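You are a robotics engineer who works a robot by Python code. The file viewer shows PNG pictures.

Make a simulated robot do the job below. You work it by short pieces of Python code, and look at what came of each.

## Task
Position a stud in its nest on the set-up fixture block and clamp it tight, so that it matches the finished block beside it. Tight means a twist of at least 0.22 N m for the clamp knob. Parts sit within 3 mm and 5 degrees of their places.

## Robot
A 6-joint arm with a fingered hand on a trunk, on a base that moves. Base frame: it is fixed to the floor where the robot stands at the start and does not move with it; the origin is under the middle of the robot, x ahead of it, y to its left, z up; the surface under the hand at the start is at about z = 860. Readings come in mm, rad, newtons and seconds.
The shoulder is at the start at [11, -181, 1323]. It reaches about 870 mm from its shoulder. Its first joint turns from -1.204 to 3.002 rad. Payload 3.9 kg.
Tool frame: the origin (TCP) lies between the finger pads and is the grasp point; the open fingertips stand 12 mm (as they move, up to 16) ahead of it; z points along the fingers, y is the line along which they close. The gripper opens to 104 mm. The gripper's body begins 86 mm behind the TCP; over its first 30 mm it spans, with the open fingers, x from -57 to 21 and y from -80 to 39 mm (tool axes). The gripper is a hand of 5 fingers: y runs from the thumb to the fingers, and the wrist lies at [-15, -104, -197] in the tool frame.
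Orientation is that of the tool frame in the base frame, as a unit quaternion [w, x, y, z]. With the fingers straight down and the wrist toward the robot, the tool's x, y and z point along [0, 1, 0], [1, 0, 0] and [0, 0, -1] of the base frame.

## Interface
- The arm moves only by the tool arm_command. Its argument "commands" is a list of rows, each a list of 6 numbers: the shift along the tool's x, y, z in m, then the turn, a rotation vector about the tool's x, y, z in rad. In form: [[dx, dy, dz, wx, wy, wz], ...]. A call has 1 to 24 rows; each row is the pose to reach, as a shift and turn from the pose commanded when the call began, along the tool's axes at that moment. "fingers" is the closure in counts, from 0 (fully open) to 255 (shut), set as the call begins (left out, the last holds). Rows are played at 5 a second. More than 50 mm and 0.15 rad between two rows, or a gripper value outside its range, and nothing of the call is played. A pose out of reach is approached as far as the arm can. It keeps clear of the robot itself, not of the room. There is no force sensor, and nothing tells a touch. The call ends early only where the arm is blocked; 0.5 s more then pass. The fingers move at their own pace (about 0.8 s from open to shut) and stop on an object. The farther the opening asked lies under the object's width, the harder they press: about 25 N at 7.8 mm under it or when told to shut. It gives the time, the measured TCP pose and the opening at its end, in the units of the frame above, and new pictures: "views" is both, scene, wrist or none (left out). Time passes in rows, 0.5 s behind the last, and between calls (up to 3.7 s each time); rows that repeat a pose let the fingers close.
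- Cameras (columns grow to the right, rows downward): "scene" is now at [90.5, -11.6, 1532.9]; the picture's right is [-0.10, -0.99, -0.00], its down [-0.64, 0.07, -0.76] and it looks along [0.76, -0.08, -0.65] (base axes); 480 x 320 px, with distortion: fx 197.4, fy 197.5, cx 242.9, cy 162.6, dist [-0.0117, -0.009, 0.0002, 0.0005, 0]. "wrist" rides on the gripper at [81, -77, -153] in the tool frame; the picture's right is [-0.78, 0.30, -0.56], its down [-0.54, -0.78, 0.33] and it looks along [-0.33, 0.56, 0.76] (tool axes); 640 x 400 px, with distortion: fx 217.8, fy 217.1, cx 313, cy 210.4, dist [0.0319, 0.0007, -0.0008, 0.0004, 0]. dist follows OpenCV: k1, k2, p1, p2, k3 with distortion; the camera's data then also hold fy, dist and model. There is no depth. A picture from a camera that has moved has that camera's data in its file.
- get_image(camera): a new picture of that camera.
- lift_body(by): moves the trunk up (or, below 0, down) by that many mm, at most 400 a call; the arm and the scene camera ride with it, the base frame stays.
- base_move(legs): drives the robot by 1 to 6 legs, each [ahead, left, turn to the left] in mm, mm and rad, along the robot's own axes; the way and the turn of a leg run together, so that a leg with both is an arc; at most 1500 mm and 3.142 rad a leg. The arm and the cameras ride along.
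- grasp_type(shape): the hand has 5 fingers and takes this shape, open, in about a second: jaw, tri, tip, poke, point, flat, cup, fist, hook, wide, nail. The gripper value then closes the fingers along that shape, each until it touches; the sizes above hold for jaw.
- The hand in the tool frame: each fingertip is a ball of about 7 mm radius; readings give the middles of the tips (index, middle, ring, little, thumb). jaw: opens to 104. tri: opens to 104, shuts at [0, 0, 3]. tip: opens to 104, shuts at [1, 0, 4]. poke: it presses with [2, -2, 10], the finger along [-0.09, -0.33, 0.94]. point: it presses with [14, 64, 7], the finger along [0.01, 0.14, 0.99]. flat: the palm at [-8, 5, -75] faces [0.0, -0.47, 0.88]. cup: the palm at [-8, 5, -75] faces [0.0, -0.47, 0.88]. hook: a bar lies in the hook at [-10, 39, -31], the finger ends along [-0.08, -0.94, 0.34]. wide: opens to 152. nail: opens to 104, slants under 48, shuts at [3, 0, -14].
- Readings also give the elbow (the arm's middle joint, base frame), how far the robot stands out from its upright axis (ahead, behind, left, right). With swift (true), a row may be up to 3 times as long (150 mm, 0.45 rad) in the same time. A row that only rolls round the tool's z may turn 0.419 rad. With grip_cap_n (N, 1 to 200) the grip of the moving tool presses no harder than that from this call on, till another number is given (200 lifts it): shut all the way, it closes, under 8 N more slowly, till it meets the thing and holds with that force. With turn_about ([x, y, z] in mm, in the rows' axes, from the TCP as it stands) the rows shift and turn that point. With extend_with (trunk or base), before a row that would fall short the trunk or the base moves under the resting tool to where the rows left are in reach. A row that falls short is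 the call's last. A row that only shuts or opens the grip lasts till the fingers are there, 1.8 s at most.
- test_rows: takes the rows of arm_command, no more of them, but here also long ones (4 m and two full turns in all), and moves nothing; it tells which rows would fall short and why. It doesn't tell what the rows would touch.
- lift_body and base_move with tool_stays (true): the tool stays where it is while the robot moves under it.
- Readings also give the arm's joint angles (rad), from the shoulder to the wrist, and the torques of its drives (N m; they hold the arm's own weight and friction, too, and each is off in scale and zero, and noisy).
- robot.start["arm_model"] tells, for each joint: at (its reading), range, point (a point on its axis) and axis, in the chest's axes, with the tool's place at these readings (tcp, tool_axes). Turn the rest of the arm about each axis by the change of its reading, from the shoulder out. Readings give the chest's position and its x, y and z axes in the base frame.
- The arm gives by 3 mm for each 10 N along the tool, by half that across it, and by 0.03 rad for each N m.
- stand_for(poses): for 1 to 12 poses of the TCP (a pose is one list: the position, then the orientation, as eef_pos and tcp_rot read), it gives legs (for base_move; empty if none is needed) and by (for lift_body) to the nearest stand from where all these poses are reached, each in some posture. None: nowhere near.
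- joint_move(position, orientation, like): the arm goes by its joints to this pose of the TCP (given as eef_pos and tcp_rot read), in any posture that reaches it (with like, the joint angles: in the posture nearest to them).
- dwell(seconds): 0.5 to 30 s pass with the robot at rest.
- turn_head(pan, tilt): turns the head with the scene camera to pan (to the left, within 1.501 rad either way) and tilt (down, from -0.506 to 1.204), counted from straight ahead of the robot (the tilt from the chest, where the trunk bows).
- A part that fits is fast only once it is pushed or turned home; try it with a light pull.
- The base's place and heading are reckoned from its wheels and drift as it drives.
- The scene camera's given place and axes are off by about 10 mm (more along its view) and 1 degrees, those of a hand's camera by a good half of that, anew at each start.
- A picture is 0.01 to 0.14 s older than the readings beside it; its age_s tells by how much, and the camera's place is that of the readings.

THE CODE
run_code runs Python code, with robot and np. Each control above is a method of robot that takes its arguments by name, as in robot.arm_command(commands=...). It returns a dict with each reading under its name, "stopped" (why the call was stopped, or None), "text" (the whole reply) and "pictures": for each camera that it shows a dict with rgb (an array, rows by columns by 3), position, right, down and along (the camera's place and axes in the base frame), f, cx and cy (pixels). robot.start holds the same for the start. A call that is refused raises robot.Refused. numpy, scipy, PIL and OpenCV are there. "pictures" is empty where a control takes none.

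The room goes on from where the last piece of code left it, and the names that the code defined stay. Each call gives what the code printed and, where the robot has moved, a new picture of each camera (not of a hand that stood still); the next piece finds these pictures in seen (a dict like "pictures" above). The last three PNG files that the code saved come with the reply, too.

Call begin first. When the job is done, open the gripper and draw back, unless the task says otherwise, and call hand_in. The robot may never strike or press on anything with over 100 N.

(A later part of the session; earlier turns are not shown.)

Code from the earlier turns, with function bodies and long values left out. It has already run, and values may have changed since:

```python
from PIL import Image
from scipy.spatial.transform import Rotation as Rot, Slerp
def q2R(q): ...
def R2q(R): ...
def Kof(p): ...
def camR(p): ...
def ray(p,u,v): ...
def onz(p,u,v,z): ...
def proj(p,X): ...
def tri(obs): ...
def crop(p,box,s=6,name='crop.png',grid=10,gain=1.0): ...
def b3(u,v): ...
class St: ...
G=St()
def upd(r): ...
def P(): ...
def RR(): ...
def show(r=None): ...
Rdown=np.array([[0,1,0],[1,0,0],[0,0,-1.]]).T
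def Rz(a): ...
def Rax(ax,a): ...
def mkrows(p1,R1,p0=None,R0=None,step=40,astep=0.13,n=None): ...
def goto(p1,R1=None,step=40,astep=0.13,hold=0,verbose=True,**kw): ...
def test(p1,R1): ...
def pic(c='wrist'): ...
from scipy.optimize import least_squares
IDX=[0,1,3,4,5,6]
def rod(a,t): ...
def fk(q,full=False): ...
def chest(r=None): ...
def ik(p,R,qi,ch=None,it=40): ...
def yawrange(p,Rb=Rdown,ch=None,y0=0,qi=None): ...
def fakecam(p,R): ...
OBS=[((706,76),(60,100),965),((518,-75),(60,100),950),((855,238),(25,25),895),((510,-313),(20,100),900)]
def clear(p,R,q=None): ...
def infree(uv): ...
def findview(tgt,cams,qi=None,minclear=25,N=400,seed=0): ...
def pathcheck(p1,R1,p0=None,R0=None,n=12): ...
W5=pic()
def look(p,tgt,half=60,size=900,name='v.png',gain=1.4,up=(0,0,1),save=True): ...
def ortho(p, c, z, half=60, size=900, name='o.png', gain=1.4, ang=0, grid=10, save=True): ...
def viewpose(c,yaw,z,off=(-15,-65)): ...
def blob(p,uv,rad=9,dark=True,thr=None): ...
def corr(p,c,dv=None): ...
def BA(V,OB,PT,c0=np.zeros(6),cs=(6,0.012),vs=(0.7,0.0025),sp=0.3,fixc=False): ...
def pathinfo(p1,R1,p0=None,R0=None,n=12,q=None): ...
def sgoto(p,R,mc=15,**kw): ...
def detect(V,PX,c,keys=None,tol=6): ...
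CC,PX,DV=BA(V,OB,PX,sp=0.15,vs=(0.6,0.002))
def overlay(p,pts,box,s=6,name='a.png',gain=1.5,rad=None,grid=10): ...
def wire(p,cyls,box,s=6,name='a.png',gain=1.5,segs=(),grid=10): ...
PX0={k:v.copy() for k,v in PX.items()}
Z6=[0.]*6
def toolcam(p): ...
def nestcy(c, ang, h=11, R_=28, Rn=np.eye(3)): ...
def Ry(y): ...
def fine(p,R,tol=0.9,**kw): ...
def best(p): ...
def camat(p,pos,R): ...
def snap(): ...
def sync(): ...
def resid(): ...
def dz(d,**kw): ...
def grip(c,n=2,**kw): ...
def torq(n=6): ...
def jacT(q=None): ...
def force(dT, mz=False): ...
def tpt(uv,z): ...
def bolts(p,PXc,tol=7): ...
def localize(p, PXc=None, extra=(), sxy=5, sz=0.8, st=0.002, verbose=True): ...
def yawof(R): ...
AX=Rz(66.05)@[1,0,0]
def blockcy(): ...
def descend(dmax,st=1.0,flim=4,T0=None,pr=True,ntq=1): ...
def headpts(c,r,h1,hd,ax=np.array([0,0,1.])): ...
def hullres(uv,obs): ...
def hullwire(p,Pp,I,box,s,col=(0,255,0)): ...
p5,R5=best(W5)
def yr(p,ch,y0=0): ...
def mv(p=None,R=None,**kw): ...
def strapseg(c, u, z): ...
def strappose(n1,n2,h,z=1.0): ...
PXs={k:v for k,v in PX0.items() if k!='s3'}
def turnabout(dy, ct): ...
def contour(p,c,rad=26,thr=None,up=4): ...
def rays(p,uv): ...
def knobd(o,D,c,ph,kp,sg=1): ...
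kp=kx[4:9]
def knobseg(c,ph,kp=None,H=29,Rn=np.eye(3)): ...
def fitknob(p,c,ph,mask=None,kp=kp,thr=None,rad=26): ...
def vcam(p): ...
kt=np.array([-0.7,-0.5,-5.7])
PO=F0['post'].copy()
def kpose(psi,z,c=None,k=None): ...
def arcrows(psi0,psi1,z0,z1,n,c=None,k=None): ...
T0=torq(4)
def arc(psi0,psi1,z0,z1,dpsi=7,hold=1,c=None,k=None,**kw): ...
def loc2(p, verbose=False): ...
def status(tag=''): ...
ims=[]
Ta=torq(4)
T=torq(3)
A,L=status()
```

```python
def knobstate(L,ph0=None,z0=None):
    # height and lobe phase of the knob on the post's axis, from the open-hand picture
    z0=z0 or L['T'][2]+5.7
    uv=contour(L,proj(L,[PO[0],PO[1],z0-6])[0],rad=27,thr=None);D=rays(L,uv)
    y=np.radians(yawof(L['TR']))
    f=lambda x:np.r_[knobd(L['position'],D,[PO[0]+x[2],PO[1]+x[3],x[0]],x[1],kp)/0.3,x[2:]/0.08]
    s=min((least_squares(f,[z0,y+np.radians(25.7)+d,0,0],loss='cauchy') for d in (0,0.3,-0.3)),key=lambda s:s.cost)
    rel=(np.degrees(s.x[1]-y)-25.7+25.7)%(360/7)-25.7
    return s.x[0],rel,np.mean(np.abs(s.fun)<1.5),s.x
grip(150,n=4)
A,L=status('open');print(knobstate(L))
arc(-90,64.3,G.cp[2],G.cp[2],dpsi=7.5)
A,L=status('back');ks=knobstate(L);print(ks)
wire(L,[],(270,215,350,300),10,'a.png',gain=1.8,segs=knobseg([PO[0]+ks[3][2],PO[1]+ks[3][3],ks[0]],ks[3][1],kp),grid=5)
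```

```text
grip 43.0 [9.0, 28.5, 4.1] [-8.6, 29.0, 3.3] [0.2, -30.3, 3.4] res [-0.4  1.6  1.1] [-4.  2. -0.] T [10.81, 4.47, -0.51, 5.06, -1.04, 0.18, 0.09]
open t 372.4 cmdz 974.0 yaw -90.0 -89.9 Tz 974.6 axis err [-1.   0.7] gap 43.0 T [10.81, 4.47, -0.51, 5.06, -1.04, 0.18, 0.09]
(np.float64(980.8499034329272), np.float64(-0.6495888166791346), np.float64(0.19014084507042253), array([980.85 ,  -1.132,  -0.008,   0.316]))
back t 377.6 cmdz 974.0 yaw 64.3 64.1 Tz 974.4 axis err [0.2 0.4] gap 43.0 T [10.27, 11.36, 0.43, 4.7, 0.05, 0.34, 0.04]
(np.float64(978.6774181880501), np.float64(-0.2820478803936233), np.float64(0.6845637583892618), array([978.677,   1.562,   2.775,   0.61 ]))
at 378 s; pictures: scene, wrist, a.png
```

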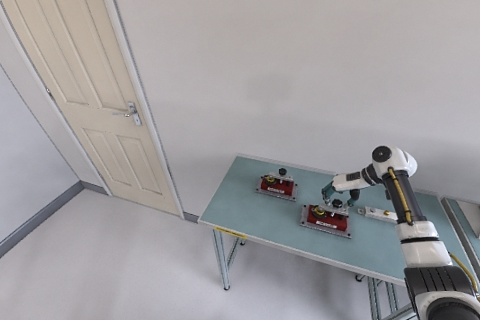

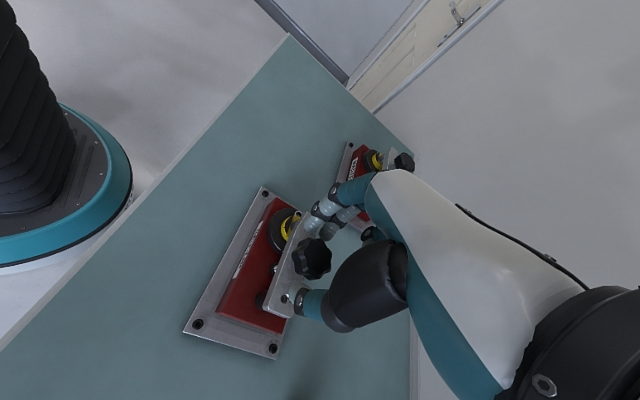

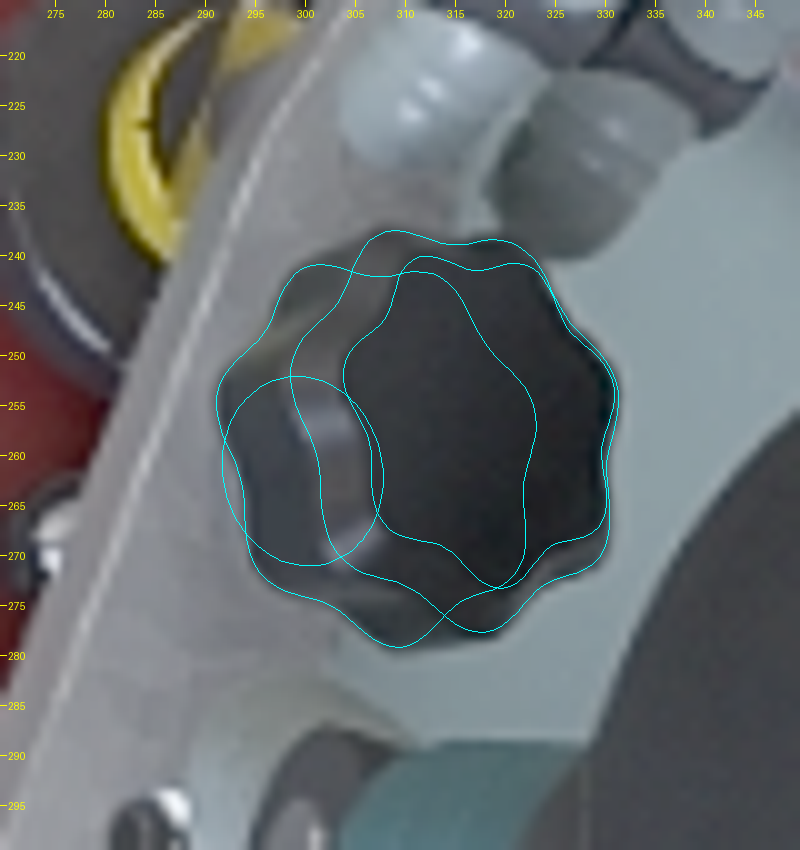

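```python
def knobstate(L,z0=None):
    z0=z0 or L['T'][2]+5.7
    uv=contour(L,proj(L,[PO[0],PO[1],z0-6])[0],rad=27,thr=None);D=rays(L,uv);y=np.radians(yawof(L['TR']))
    def f(x):
        r=knobd(L['position'],D,[PO[0]+x[2],PO[1]+x[3],x[0]],x[1],kp)/0.4
        return np.r_[np.sign(r)*np.sqrt(np.log1p(r*r)),x[2:]/0.12]
    s=min((least_squares(f,[z0,y+np.radians(25.7)+d,0,0]) for d in (0,0.3,-0.3)),key=lambda s:s.cost)
    rel=(np.degrees(s.x[1]-y))%(360/7)-25.7
    return round(s.x[0],1),round(rel,1),round(np.mean(np.abs(s.fun)<1.1),2),s.x
print(knobstate(L))
SL=[]
def stroke(dzs=0.55,cap=9,lim=0.16):
    base=G.base if hasattr(G,'base') else None
    upd(robot.arm_command(commands=[Z6]*5,fingers=255,grip_cap_n=cap));g0=G.last['finger_gap']
    ps=np.linspace(64.3,-90,5);Ts=[];z=G.cp[2];stop=False
    for i in range(4):
        arc(ps[i],ps[i+1],z-dzs*i/4,z-dzs*(i+1)/4,dpsi=6.5,hold=1);T=np.mean([G.last['joint torques'],torq(1)],0);Ts.append(T)
        if base is not None and abs(T[6]-base[i][6])>lim: stop=True;break
    Ts=np.array(Ts);SL.append(Ts);A=snap();L=loc2(A)
    print('gap',g0,G.last['finger_gap'],'J7',Ts[:,6].round(2),'J6',Ts[:,5].round(2),'cmdz',G.cp[2].round(1),'Tz',L['T'][2].round(1),'yaw',round(yawof(G.cR),1),round(yawof(L['TR']),1),'stop',stop)
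    return stop,A,L
def back():
    upd(robot.arm_command(commands=[Z6]*3,fingers=150))
    arc(yawof(G.cR),64.3,G.cp[2],G.cp[2],dpsi=7.5)
    A=snap();L=loc2(A);ks=knobstate(L);print('   back t',G.last['clock'],'Tz',L['T'][2].round(1),'axis',(L['T']+L['TR']@kt-PO)[:2].round(1),'knob',ks[:3],ks[3][2:]);return A,L,ks
stroke();A,L,ks=back()
stroke();A,L,ks=back()
G.base=np.mean(SL,0)
wire(L,[],(270,215,350,300),10,'a.png',gain=1.8,segs=knobseg([PO[0]+ks[3][2],PO[1]+ks[3][3],ks[0]],ks[3][1],kp),grid=5)
```

```text
(np.float64(982.0), np.float64(-0.2), np.float64(0.57), array([981.95 ,   1.564,   0.182,   0.071]))
gap 26.4 28.9 J7 [0.11 0.1  0.15 0.19] J6 [0.6  0.54 0.52 0.36] cmdz 973.4 Tz 974.2 yaw -90.0 -89.8 stop False
   back t 395.4 Tz 974.0 axis [-0.4  0.7] knob (np.float64(981.0), np.float64(2.4), np.float64(0.59)) [0.171 0.12 ]
gap 27.0 28.0 J7 [0.12 0.05 0.1  0.15] J6 [0.43 0.34 0.34 0.09] cmdz 972.9 Tz 973.6 yaw -90.0 -90.1 stop False
   back t 411.8 Tz 974.2 axis [-0.1 -0.3] knob (np.float64(980.8), np.float64(2.7), np.float64(0.56)) [0.187 0.048]
at 412 s; pictures: scene, wrist, a.png
```

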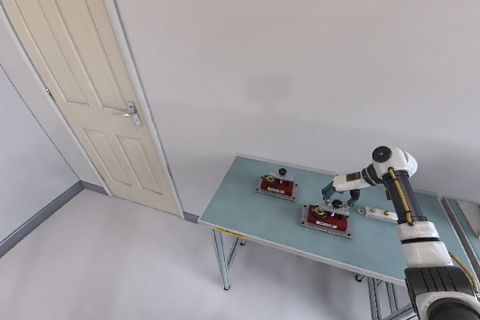

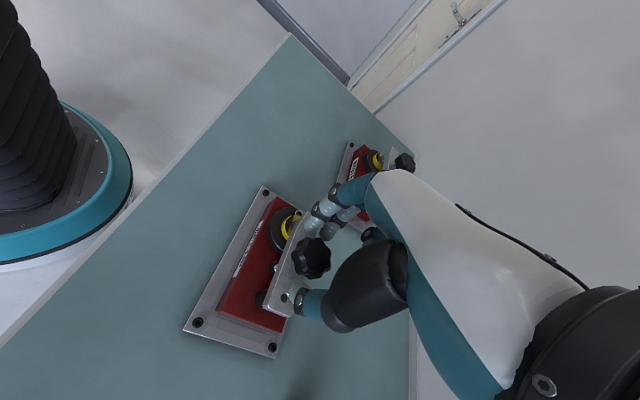

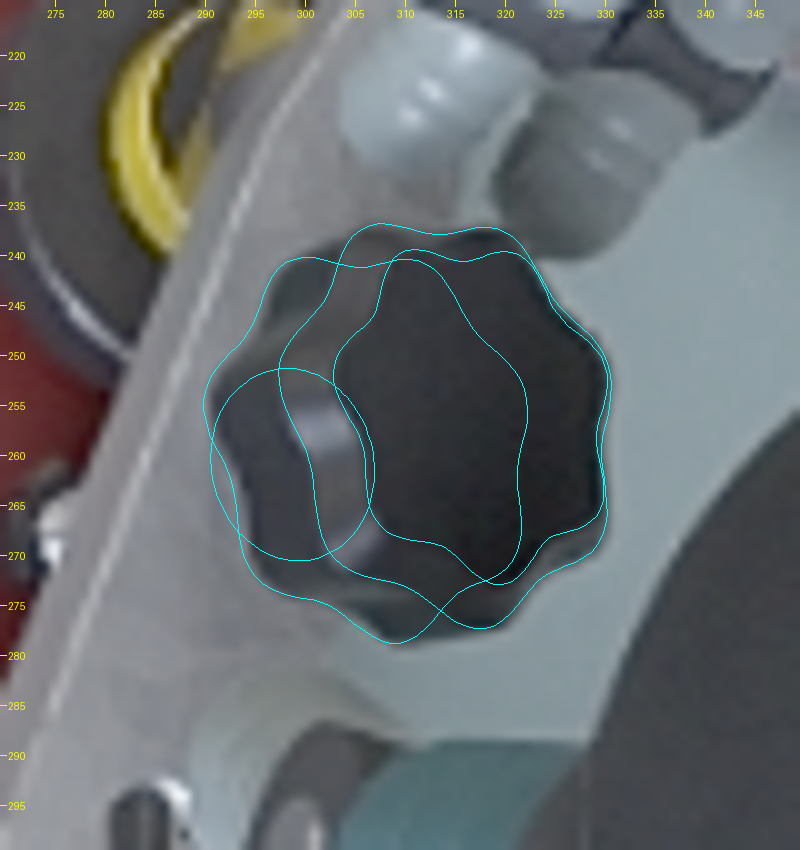

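```python
for i in range(5):
    stop,A,L=stroke(dzs=0.6)
    if stop:break
    A,L,ks=back()
    if abs(ks[1])>10:break
wire(L,[],(270,215,350,300),10,'a.png',gain=1.8,segs=knobseg([PO[0]+ks[3][2],PO[1]+ks[3][3],ks[0]],ks[3][1],kp),grid=5)
```

```text
gap 28.1 27.4 J7 [0.15 0.1  0.12 0.1 ] J6 [ 0.42  0.48  0.4  -0.32] cmdz 972.3 Tz 973.4 yaw -90.0 -89.8 stop False
   back t 428.2 Tz 972.5 axis [-0.7 -0.4] knob (np.float64(981.0), np.float64(4.7), np.float64(0.54)) [ 0.184 -0.039]
gap 27.3 25.6 J7 [0.06 0.02 0.01 0.1 ] J6 [ 0.84  0.44 -0.11 -0.17] cmdz 971.7 Tz 972.4 yaw -90.0 -90.1 stop False
   back t 444.5 Tz 972.1 axis [-0.   0.7] knob (np.float64(981.3), np.float64(4.9), np.float64(0.56)) [0.195 0.02 ]
gap 24.7 25.8 J7 [0.08 0.08 0.09 0.11] J6 [ 0.6   0.66  0.31 -0.26] cmdz 971.1 Tz 972.4 yaw -90.0 -89.9 stop False
   back t 460.9 Tz 972.1 axis [-1.  -0.3] knob (np.float64(980.1), np.float64(5.3), np.float64(0.55)) [0.151 0.033]
gap 26.6 25.9 J7 [0.16 0.16 0.16 0.09] J6 [ 0.73  0.72  0.45 -0.24] cmdz 970.5 Tz 971.7 yaw -90.0 -90.1 stop False
   back t 478.1 Tz 972.6 axis [-0.6 -0.1] knob (np.float64(979.6), np.float64(5.6), np.float64(0.56)) [0.165 0.036]
gap 24.8 24.1 J7 [0.13 0.04 0.03 0.04] J6 [ 0.4   0.1  -0.16 -0.39] cmdz 969.9 Tz 972.2 yaw -90.0 -90.1 stop False
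   back t 494.5 Tz 971.9 axis [-0.1  0.5] knob (np.float64(977.9), np.float64(4.3), np.float64(0.57)) [0.14  0.189]
at 495 s; pictures: scene, wrist, a.png
```

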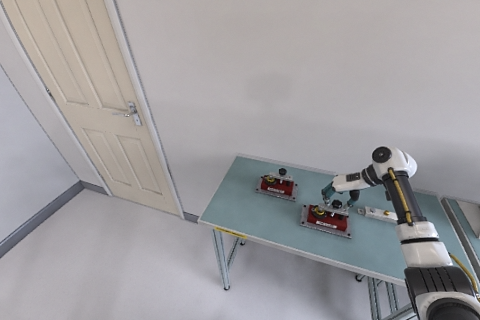

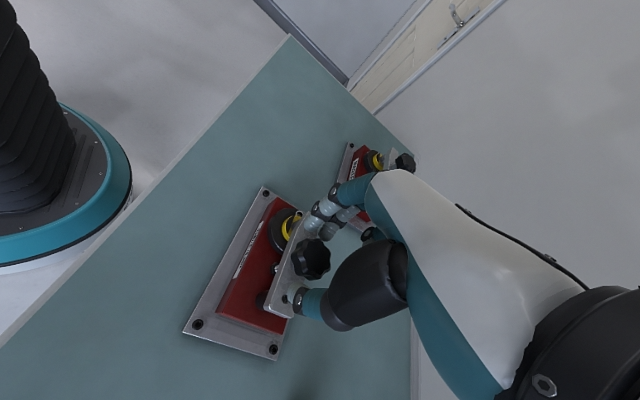

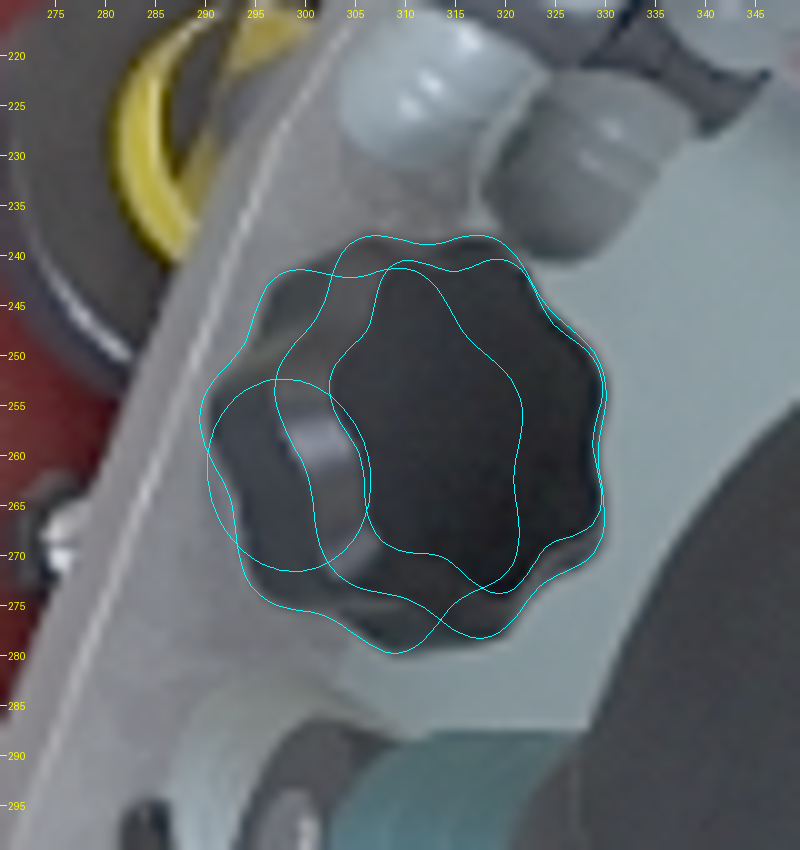

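```python
G.base=np.mean(SL,0);print(G.base[:,6])
for i in range(4):
    stop,A,L=stroke(dzs=0.55,lim=0.14)
    if stop:break
    A,L,ks=back()
    if abs(ks[1]-4.5)>6:break
crop(A,(270,215,350,300),10,'a.png',gain=1.8,grid=5)
```

```text
[0.114 0.076 0.092 0.108]
gap 25.8 26.5 J7 [0.12 0.11 0.06 0.03] J6 [ 0.52  0.38  0.36 -0.44] cmdz 969.4 Tz 971.2 yaw -90.0 -90.0 stop False
   back t 510.6 Tz 971.5 axis [-0.8 -0. ] knob (np.float64(977.4), np.float64(4.7), np.float64(0.59)) [0.169 0.066]
gap 26.0 25.7 J7 [0.09 0.04 0.04 0.34] J6 [ 0.42  0.23 -0.49  0.44] cmdz 968.8 Tz 970.9 yaw -90.0 -89.6 stop True
at 520 s; pictures: scene, wrist, a.png
```

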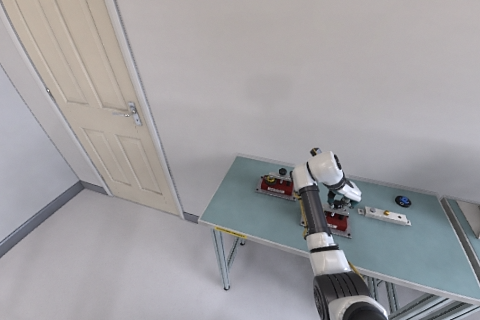

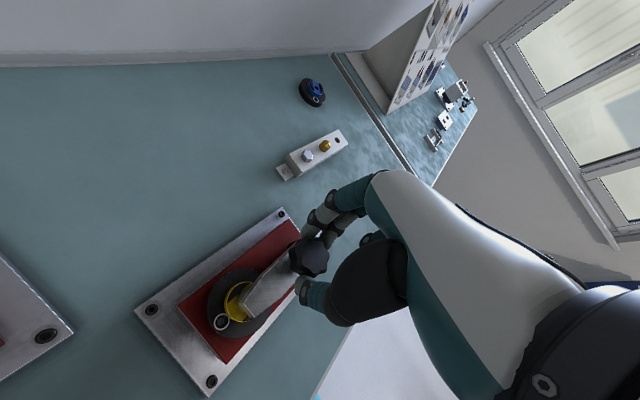

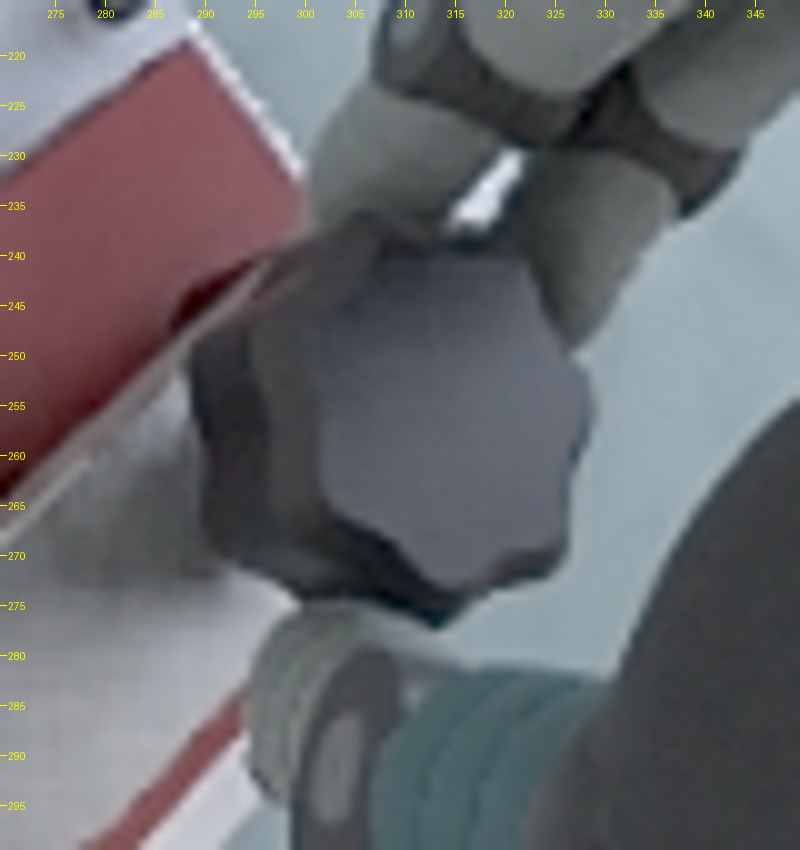

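```python
Tend=torq(6);print(Tend)
upd(robot.arm_command(commands=[Z6]*4,fingers=150));Tfree=torq(6);print(Tfree,force(Tend-Tfree,True))
A,L,ks=back()
wire(L,[],(270,215,350,300),10,'a.png',gain=1.8,segs=knobseg([PO[0]+ks[3][2],PO[1]+ks[3][3],ks[0]],ks[3][1],kp),grid=5)
```

```text
[11.353  3.482  0.16   5.008 -0.915  0.54   0.303]
[10.802  4.098  0.167  5.168 -1.033  0.147  0.115] [-2.278 -0.013  0.61   0.144]
   back t 531.1 Tz 971.4 axis [-0.5 -0.4] knob (np.float64(978.7), np.float64(-6.8), np.float64(0.57)) [0.159 0.007]
at 531 s; pictures: scene, wrist, a.png
```

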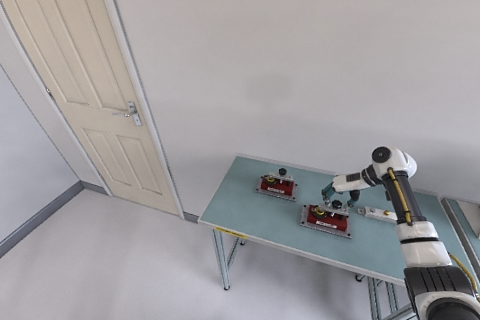

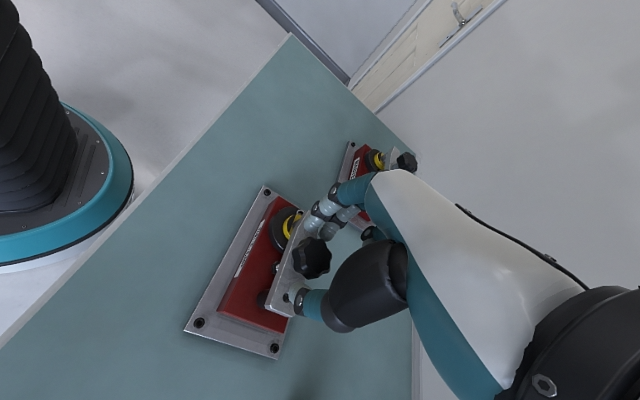

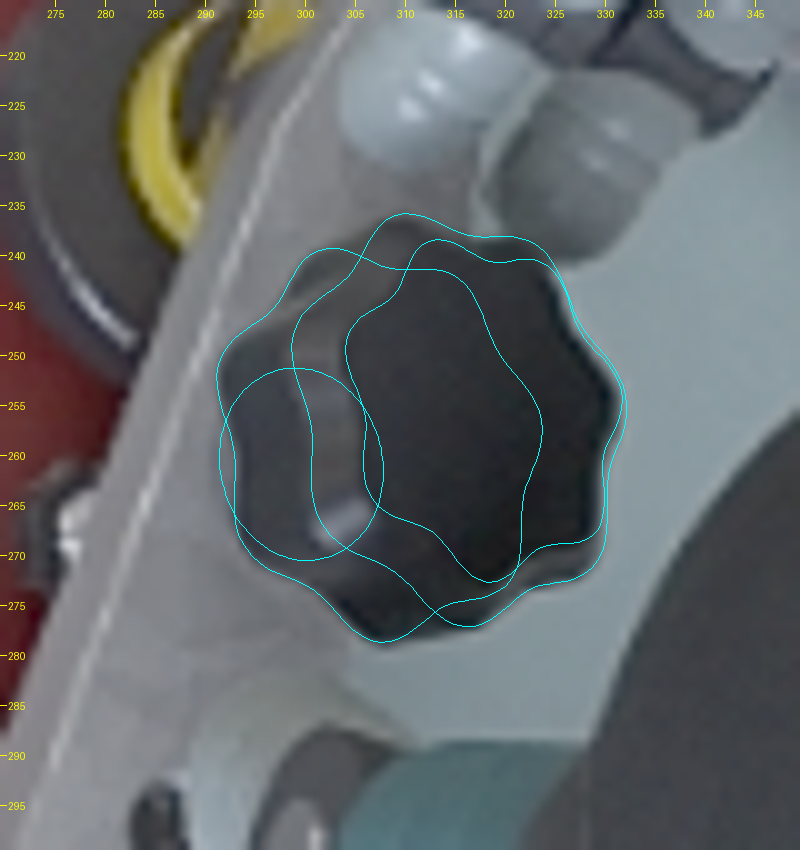

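```python
zc=G.cp[2]
arc(64.3,12,zc,zc,dpsi=7.5)
BL=[]
for a in np.arange(6,-61,-6.0):
    arc(yawof(G.cR),a,zc,zc,dpsi=3);BL.append((a,torq(6)))
As=np.array([b[0] for b in BL]);Tb=np.array([b[1] for b in BL]);BP=np.polyfit(As,Tb,2)
def tbase(a): return np.array([a*a,a,1])@BP
print('res sd',np.std(Tb-np.array([tbase(a) for a in As]),0))
def wrench(dT): return -np.linalg.solve(jacT(),np.array(dT)[IDX])
print(np.linalg.inv(jacT())[5])
arc(-60,12,zc,zc,dpsi=7.5);arc(12,6,zc,zc,dpsi=3)
A,L=status();ks=knobstate(L);print(ks,wrench(torq(10)-tbase(6)))
wire(L,[],(270,215,350,300),10,'a.png',gain=1.8,segs=knobseg([PO[0]+ks[3][2],PO[1]+ks[3][3],ks[0]],ks[3][1],kp),grid=5)
```

```text
res sd [0.111 0.126 0.066 0.127 0.01  0.016 0.014]
[-0.253  0.23   0.4    0.593  0.317 -0.759]
 t 568.3 cmdz 968.8 yaw 6.0 5.8 Tz 970.5 axis err [-0.5 -1. ] gap 43.7 T [7.59, 10.01, 0.09, 4.7, -0.69, 0.52, 0.09]
(np.float64(976.7), np.float64(1.0), np.float64(0.73), array([976.679,   0.567,   0.127,  -0.032])) [ 0.552 -0.132 -0.149 -0.     0.107  0.004]
at 571 s; pictures: scene, wrist, a.png
```

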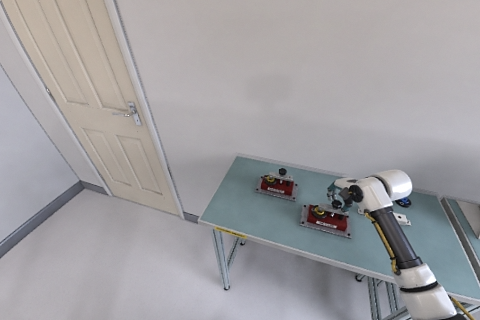

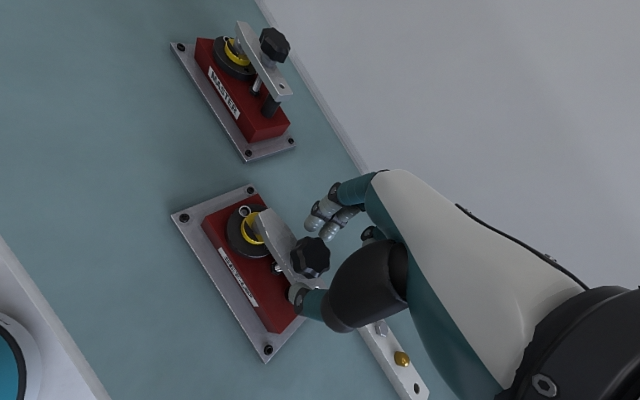

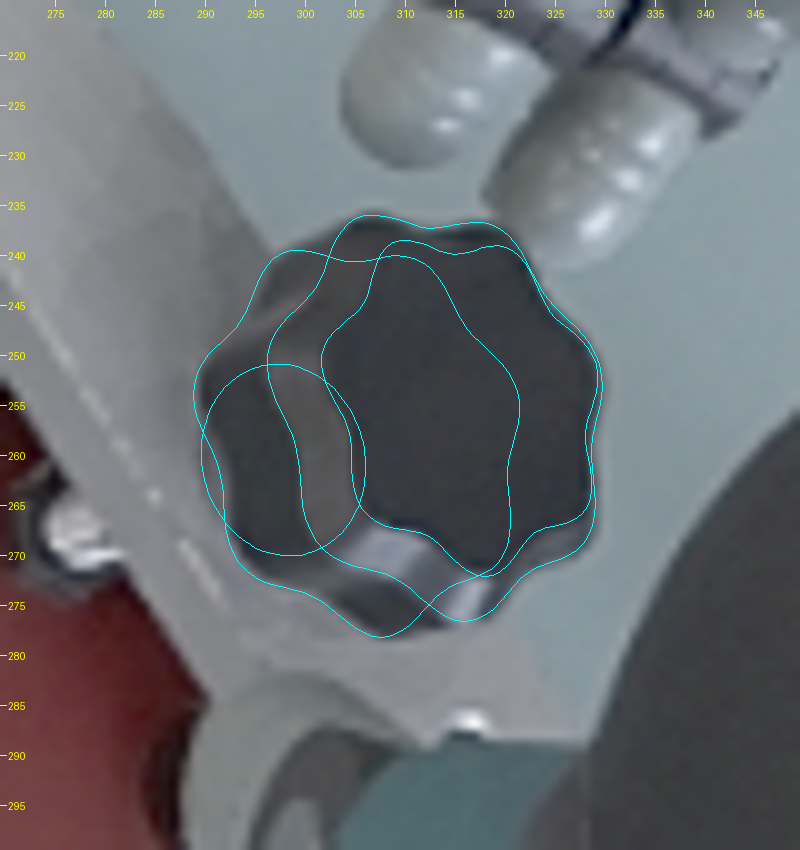

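```python
G.off=G.off+np.array([0.3,0.6,0]);mv(*kpose(6,zc),verbose=False)
grip(255,n=6,grip_cap_n=28)
def lobes(A):
    L=loc2(A);ks=knobstate(L,976.7);return round(yawof(L['TR'])+ks[1],1),ks[2]
ims=[]
def meas(n=12):
    a=yawof(G.cR);d=torq(n)-tbase(a);w=wrench(d);A=snap()
    print('psi',round(a,1),'F',w[:3].round(1),'M',w[3:].round(2),'Mz4',force(d,True)[3].round(2),'J7/.8',round(d[6]/.8,2),'lobe',lobes(A),'gap',G.last['finger_gap'],G.last['fingertips'][4])
    ims.append(np.array(crop(A,(275,215,345,300),4,'b.png',gain=2,grid=0)));return w
meas()
for a in np.arange(3,-25,-3.0):
    arc(yawof(G.cR),a,zc,zc,dpsi=1.5);w=meas()
    if w[5]>0.45:break
while len(ims)%6:ims.append(0*ims[0])
Image.fromarray(np.vstack([np.hstack(ims[i:i+6]) for i in range(0,len(ims),6)])).save('a.png')
```

```text
grip 22.9 [9.0, 19.1, 4.3] [-9.4, 19.0, 3.8] [0.2, -21.1, 3.2] res [-1.  -2.1  0.6] [ 3. -3. -3.] T [8.76, 9.56, 0.29, 5.14, -0.52, 0.98, 0.12]
psi 6.0 F [-2.5 -2.   0.3] M [0.22 0.02 0.15] Mz4 0.03 J7/.8 0.1 lobe (np.float64(5.4), np.float64(0.47)) gap 22.9 [0.2, -21.1, 3.2]
psi 3.0 F [-1.3 -1.  -1. ] M [0.04 0.01 0.08] Mz4 0.06 J7/.8 0.12 lobe (np.float64(6.5), np.float64(0.44)) gap 23.2 [-0.8, -20.9, 2.6]
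psi -0.0 F [-2.4 -2.3 -0.5] M [ 0.05 -0.13  0.23] Mz4 0.21 J7/.8 0.33 lobe (np.float64(4.2), np.float64(0.43)) gap 23.1 [-0.4, -21.3, 3.3]
psi -3.0 F [-2.1 -2.8 -0.5] M [ 0.16 -0.07  0.35] Mz4 0.26 J7/.8 0.39 lobe (np.float64(-0.6), np.float64(0.39)) gap 23.1 [-0.4, -21.3, 3.3]
psi -6.0 F [-0.2  0.7 -1.2] M [-0.17  0.29  0.18] Mz4 0.26 J7/.8 0.31 lobe (np.float64(-0.6), np.float64(0.41)) gap 23.1 [-1.1, -20.6, 2.9]
psi -9.0 F [-0.8  1.7 -1.1] M [-0.16  0.15  0.19] Mz4 0.28 J7/.8 0.28 lobe (np.float64(-3.0), np.float64(0.35)) gap 23.3 [-1.1, -20.6, 2.9]
psi -12.0 F [-1.9  0.1 -0.8] M [0.03 0.02 0.31] Mz4 0.29 J7/.8 0.33 lobe (np.float64(-8.3), np.float64(0.25)) gap 23.3 [-1.1, -20.6, 2.9]
psi -15.0 F [-0.6  0.8 -1.5] M [-0.16  0.18  0.19] Mz4 0.29 J7/.8 0.34 lobe (np.float64(-11.6), np.float64(0.27)) gap 23.5 [-1.1, -20.6, 2.9]
psi -18.0 F [ 0.1  0.7 -0.7] M [-0.15  0.08  0.23] Mz4 0.31 J7/.8 0.33 lobe (np.float64(-13.4), np.float64(0.25)) gap 23.5 [-1.1, -20.6, 2.9]
psi -21.0 F [-2.   0.1 -0.8] M [0.03 0.03 0.34] Mz4 0.33 J7/.8 0.39 lobe (np.float64(-18.6), np.float64(0.26)) gap 23.5 [-1.1, -20.6, 2.9]
psi -24.0 F [-2.5 -2.9 -0.5] M [0.29 0.03 0.47] Mz4 0.32 J7/.8 0.46 lobe (np.float64(-22.7), np.float64(0.22)) gap 23.7 [-1.1, -20.6, 2.9]
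at 623 s; pictures: scene, wrist, b.png, a.png
```

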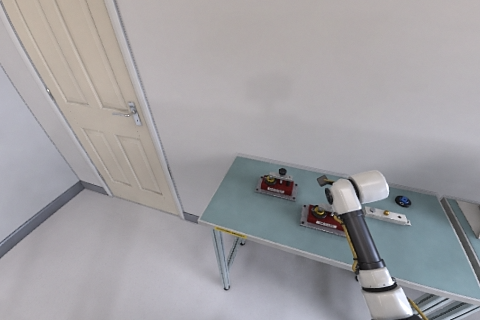

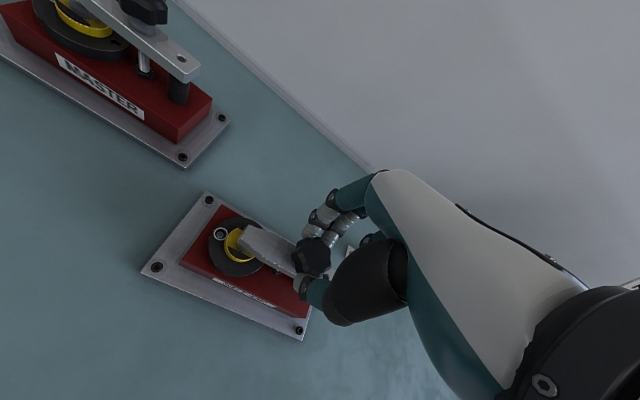

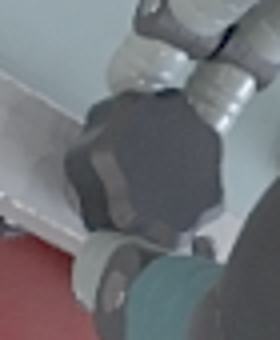

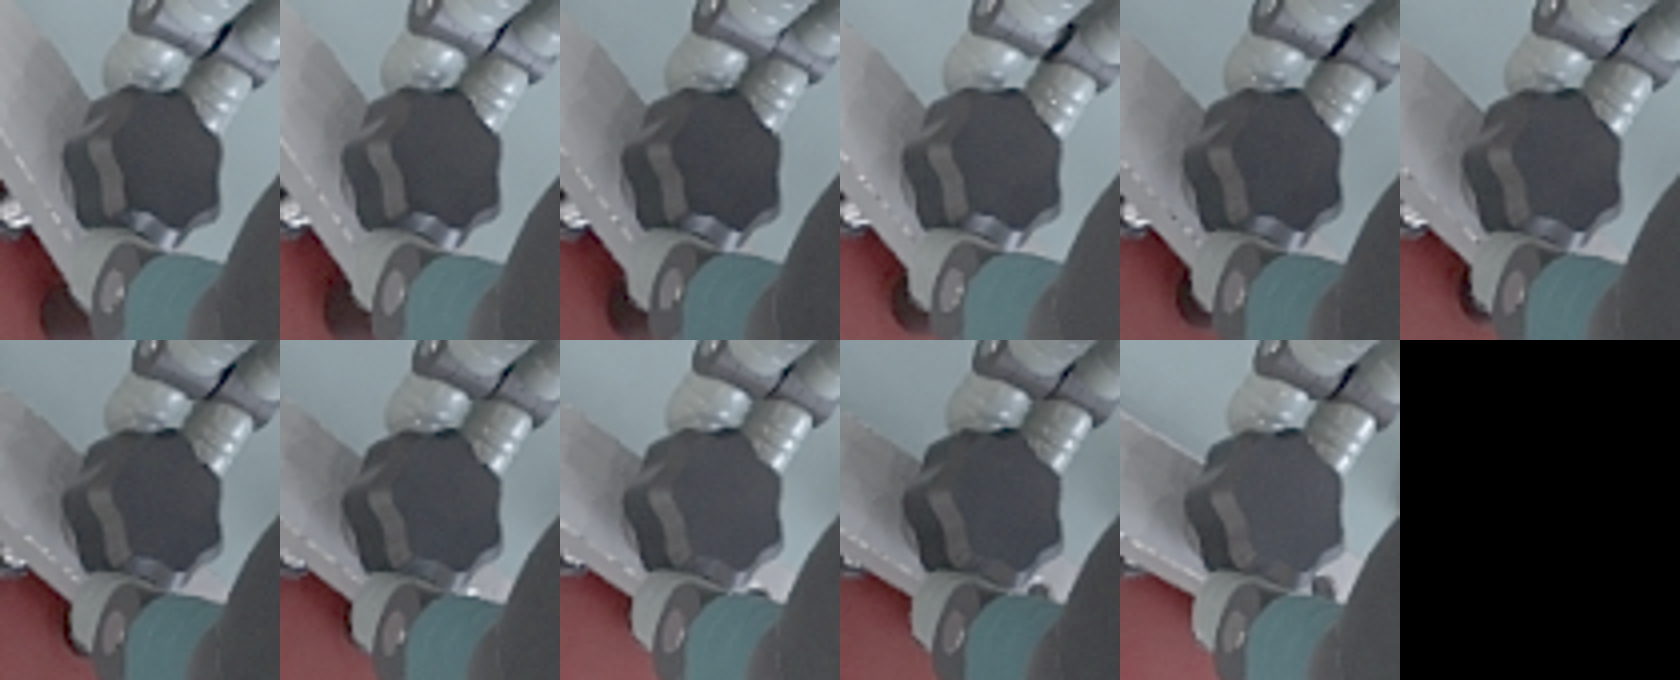

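```python
ims=[]
def meas(n=14):
    a=yawof(G.cR);d=torq(n)-tbase(a);w=wrench(d);A=snap();m4=force(d,True)[3]
    print('psi',round(a,1),'F',w[:3].round(1),'M',w[3:].round(2),'Mz4',m4.round(2),'J7/.8',round(d[6]/.8,2),'gap',G.last['finger_gap'],G.last['fingertips'][4])
    ims.append(np.array(crop(A,(275,215,345,300),4,'b.png',gain=2,grid=0)));return m4
for a in np.arange(-28,-49,-4.0):
    arc(yawof(G.cR),a,zc,zc,dpsi=2);m=meas()
    if m>0.41:break
Image.fromarray(np.hstack(ims)).save('a.png')
```

```text
psi -28.0 F [-1.6 -0.8 -0.7] M [0.15 0.08 0.4 ] Mz4 0.34 J7/.8 0.42 gap 23.7 [-1.1, -20.6, 2.9]
psi -32.0 F [-1.7  0.7 -0.8] M [-0.07 -0.04  0.32] Mz4 0.35 J7/.8 0.4 gap 23.5 [-1.0, -21.3, 2.6]
psi -36.0 F [-2.   0.3 -0.6] M [0.03 0.04 0.36] Mz4 0.36 J7/.8 0.43 gap 23.5 [-1.0, -21.3, 2.6]
psi -40.0 F [-2.1 -1.1 -0.8] M [0.18 0.01 0.47] Mz4 0.39 J7/.8 0.49 gap 23.4 [-1.0, -21.3, 2.6]
psi -44.0 F [-2.7 -0.7 -0.7] M [ 0.14 -0.    0.48] Mz4 0.42 J7/.8 0.54 gap 23.4 [-1.0, -21.3, 2.6]
at 647 s; pictures: scene, wrist, b.png, a.png
```

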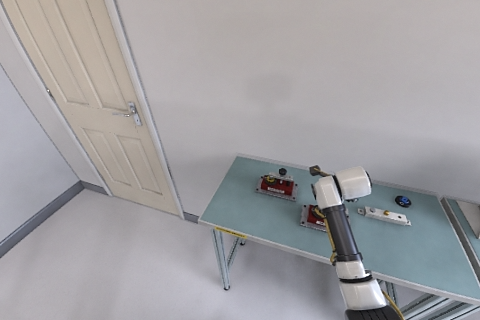

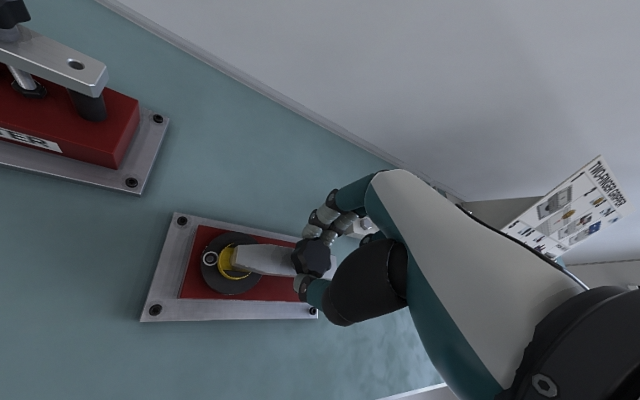

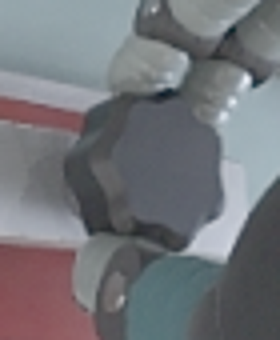

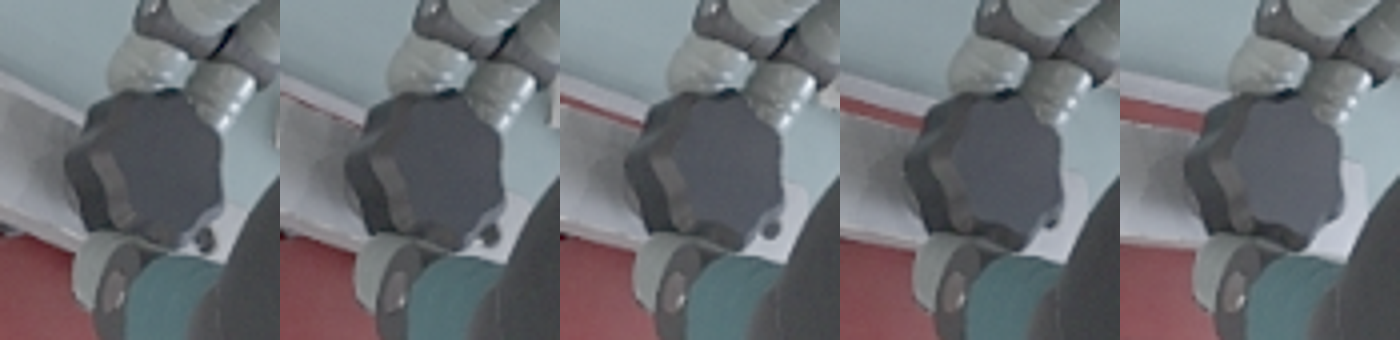

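```python
grip(130,n=4)
print('free',force(torq(8)-tbase(-44),True))
dz(30,step=10);dz(40,step=20)
Rv=Ry(-24)
def rel_view(c,dzv=0):
    return np.array([c[0],c[1],1030+dzv])+Rv@np.array([-35,-45,0])
pS=rel_view(PO+G.off)
dM=np.mean([PX0['f1']-PX0['s2'],PX0['f3']-PX0['s3'],PX0['f4']-PX0['s4']],0);print(dM)
mv(pS,Rv,step=25);AS=snap();LS=loc2(AS,True)
mv(pS+[0,0,20],step=25);print(pathinfo(pS+dM+[0,0,20],Rv));test(pS+dM+[0,0,20],Rv)
```

```text
grip 51.6 [9.2, 32.7, 3.4] [-9.0, 31.8, 3.9] [-0.3, -33.1, 2.8] res [ 1.8 -0.9  0.3] [ 4.  2. -4.] T [8.5, 6.56, 0.01, 5.01, -0.89, 0.39, 0.08]
free [ 0.125 -0.183 -0.24   0.003]
t 652.7 cmd [516.272 -95.638 998.8  ] res [-0.1 -0.6  2.5] [ 4.  2. -4.] gap 51.6 T [9.43, 6.54, 0.2, 5.28, -0.88, 0.34, 0.05]
t 653.5 cmd [ 516.272  -95.638 1038.8  ] res [ 0.4 -0.7  2. ] [ 4.  2. -4.] gap 51.6 T [9.95, 6.4, -0.41, 4.54, -0.74, 0.37, 0.02]
[185.356 146.576   1.29 ]
t 654.8 cmd [ 460.081 -109.465 1030.   ] res [0.9 0.8 2.1] [-5. -3. -1.] gap 51.6 T [6.28, 11.07, 0.0, 3.99, -0.85, 0.41, 0.15]
loc ['f3', 'f4', 's1', 's2', 's4'] T [ 461.826 -106.291 1031.285] yaw -24.18 dx [-0.688  1.209  0.073] [ 0.137  0.116 -0.59 ] rms 0.08
t 655.4 cmd [ 460.081 -109.465 1050.   ] res [-0.4 -1.3  2. ] [-5. -3. -1.] gap 51.6 T [6.79, 11.57, 0.09, 4.03, -0.88, 0.32, 0.13]
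(np.float64(57.28969125824369), np.float64(0.2746297927084971), array([ 0.762, -0.036,  0.   ,  1.343, -0.292, -1.507,  0.376]))
every row is in reach
fingertips at the last pose, as now bent (base frame): [[679.0, 33.0, 1047.0], [671.0, 17.0, 1047.0], [629.0, 18.0, 1107.0], [623.0, 8.0, 1113.0], [615.0, 51.0, 1048.0]]
at 655 s; pictures: scene, wrist
```

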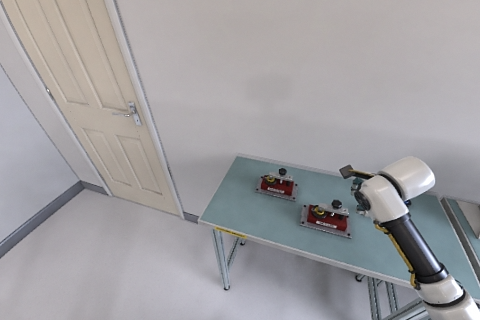

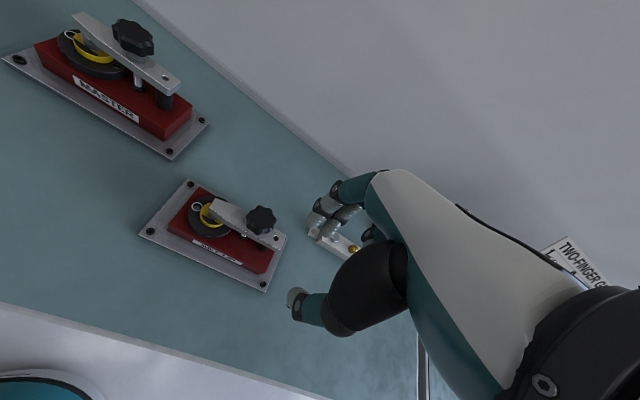

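```python
mv(pS+dM+[0,0,20],Rv,step=35);mv(pS+dM,Rv);AM_=snap();LM=loc2(AM_,True)
ctr=np.array([*(PO[:2]+10*AX[:2]),930])
a=look(LS,ctr,85,800,save=False,gain=1.6);b=look(LM,ctr+dM,85,800,save=False,gain=1.6)
Image.fromarray(np.hstack([a,b])).save('a.png')
Image.fromarray((a/2+b/2).astype(np.uint8)).save('b.png')
mv(G.cp+[0,0,60],step=30)
```

```text
t 657.4 cmd [ 645.437   37.111 1051.29 ] res [ 0.8 -0.9  1.4] [-4. -1. -1.] gap 51.6 T [12.82, 1.6, 0.38, 4.87, -0.77, 0.53, 0.14]
t 658.3 cmd [ 645.437   37.111 1031.29 ] res [ 0.1 -1.   1.6] [-6. -2. -6.] gap 51.6 T [12.42, 0.51, 0.07, 5.03, -0.76, 0.52, 0.12]
loc ['f1', 'f4', 's2'] T [ 646.302   38.565 1032.865] yaw -24.27 dx [-0.77   0.996 -0.157] [-0.09  -0.006 -0.441] rms 0.09
t 659.2 cmd [ 645.437   37.111 1091.29 ] res [ 0.5 -1.8  3.5] [-3. -2. -1.] gap 51.6 T [13.99, 1.35, 0.33, 5.28, -0.69, 0.47, 0.04]
at 659 s; pictures: scene, wrist, a.png, b.png
```

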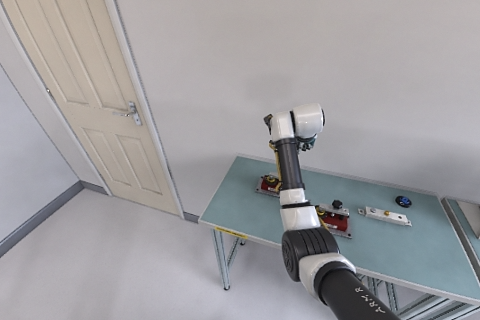

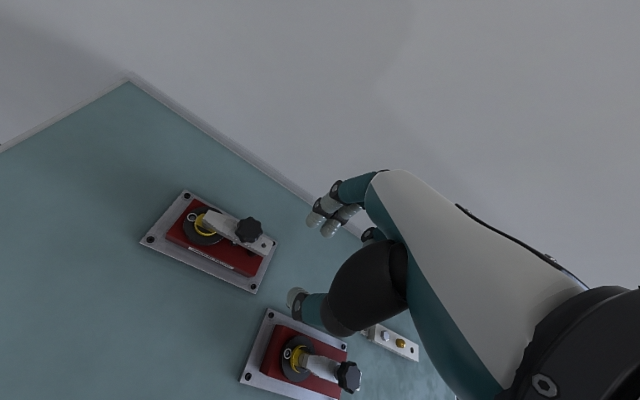

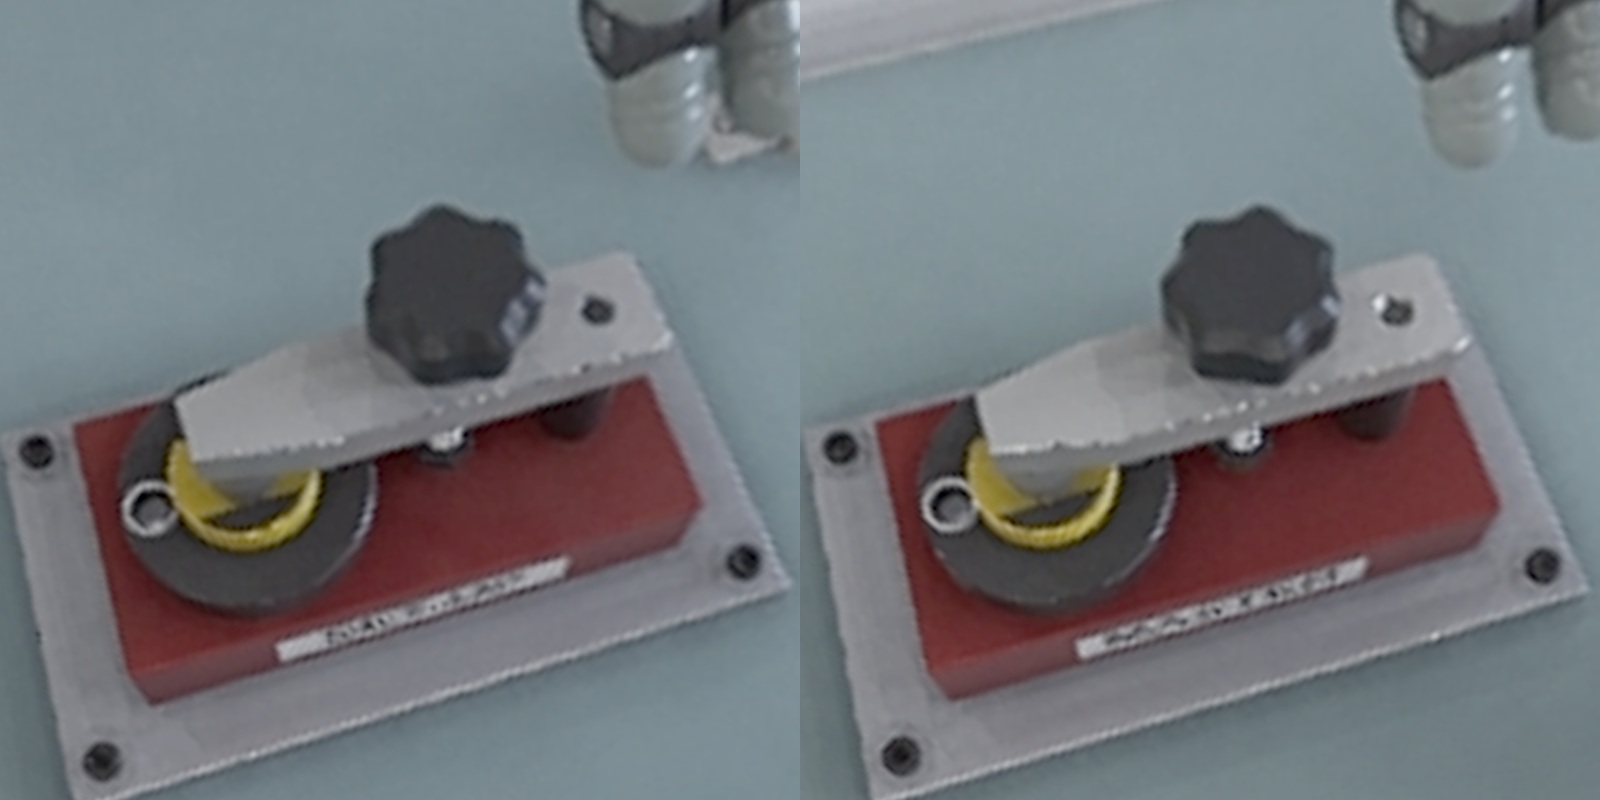

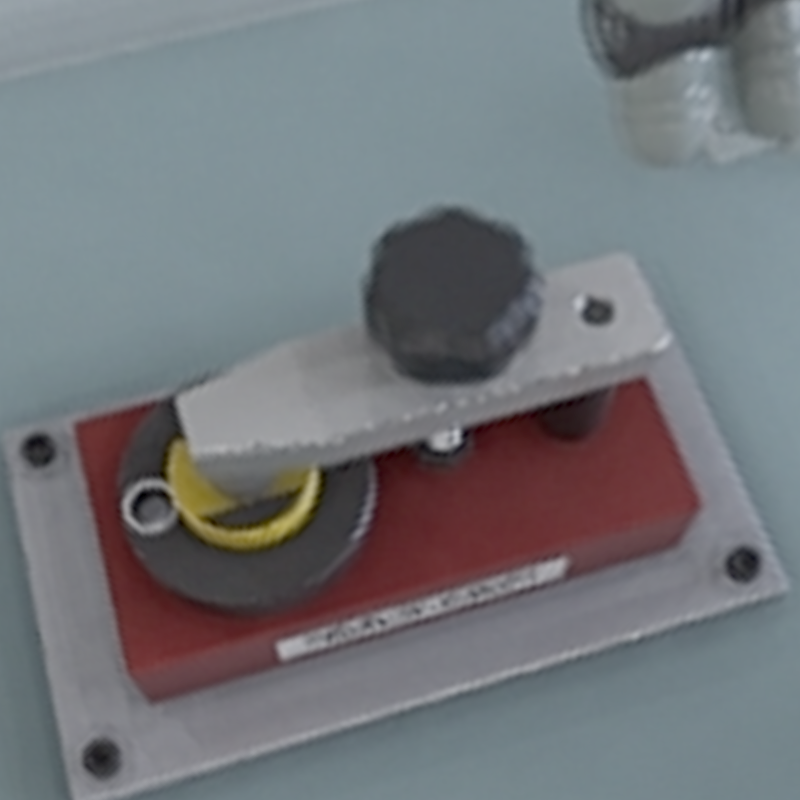

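```python
r=upd(robot.base_move(legs=[[-165,-146,0]]));print(r['eef_pos'],r['robot x, y, heading'],r['stopped']);sync()
OBS[1]=((523,-81),(55,95),980)
pv=p5-dM+np.array([G.off[0],G.off[1],6]);print(pv,pathinfo(pv,R5));tr=robot.test_rows(commands=mkrows(pv,R5,n=8))['text'];print(tr)
if tr.startswith('every'):
    mv(pv,R5,step=20,astep=0.1);AO=snap();print(AO['T'])
    c=np.array([*(PO[:2]+22*AX[:2]),935])
    a=look(AO,c+G.off,60,800,save=False,gain=1.6);b=look(corr(W5,CC),c+dM,60,800,save=False,gain=1.6)
    Image.fromarray(np.hstack([a,b])).save('a.png')
```

```text
[488.4, -109.8, 1092.9] [-144.9, 139.6, 0.015] None
[ 520.218  -90.045 1063.364] (np.float64(30.52953848521406), np.float64(0.3148010748348188), array([ 0.326,  0.028,  0.   ,  1.626,  0.281, -0.353, -0.866]))
every row is in reach
fingertips at the last pose, as now bent (base frame): [[538.0, -67.0, 1078.0], [539.0, -82.0, 1089.0], [468.0, -99.0, 1099.0], [463.0, -107.0, 1108.0], [503.0, -109.0, 1040.0]]
t 665.1 cmd [ 520.218  -90.045 1063.364] res [-1.2 -1.4 -0.7] [ 0. -2. -1.] gap 51.6 T [9.67, 1.96, 0.35, 6.11, -0.44, 0.7, 0.15]
[ 519.143  -90.75  1062.261]
at 665 s; pictures: scene, wrist, a.png
```

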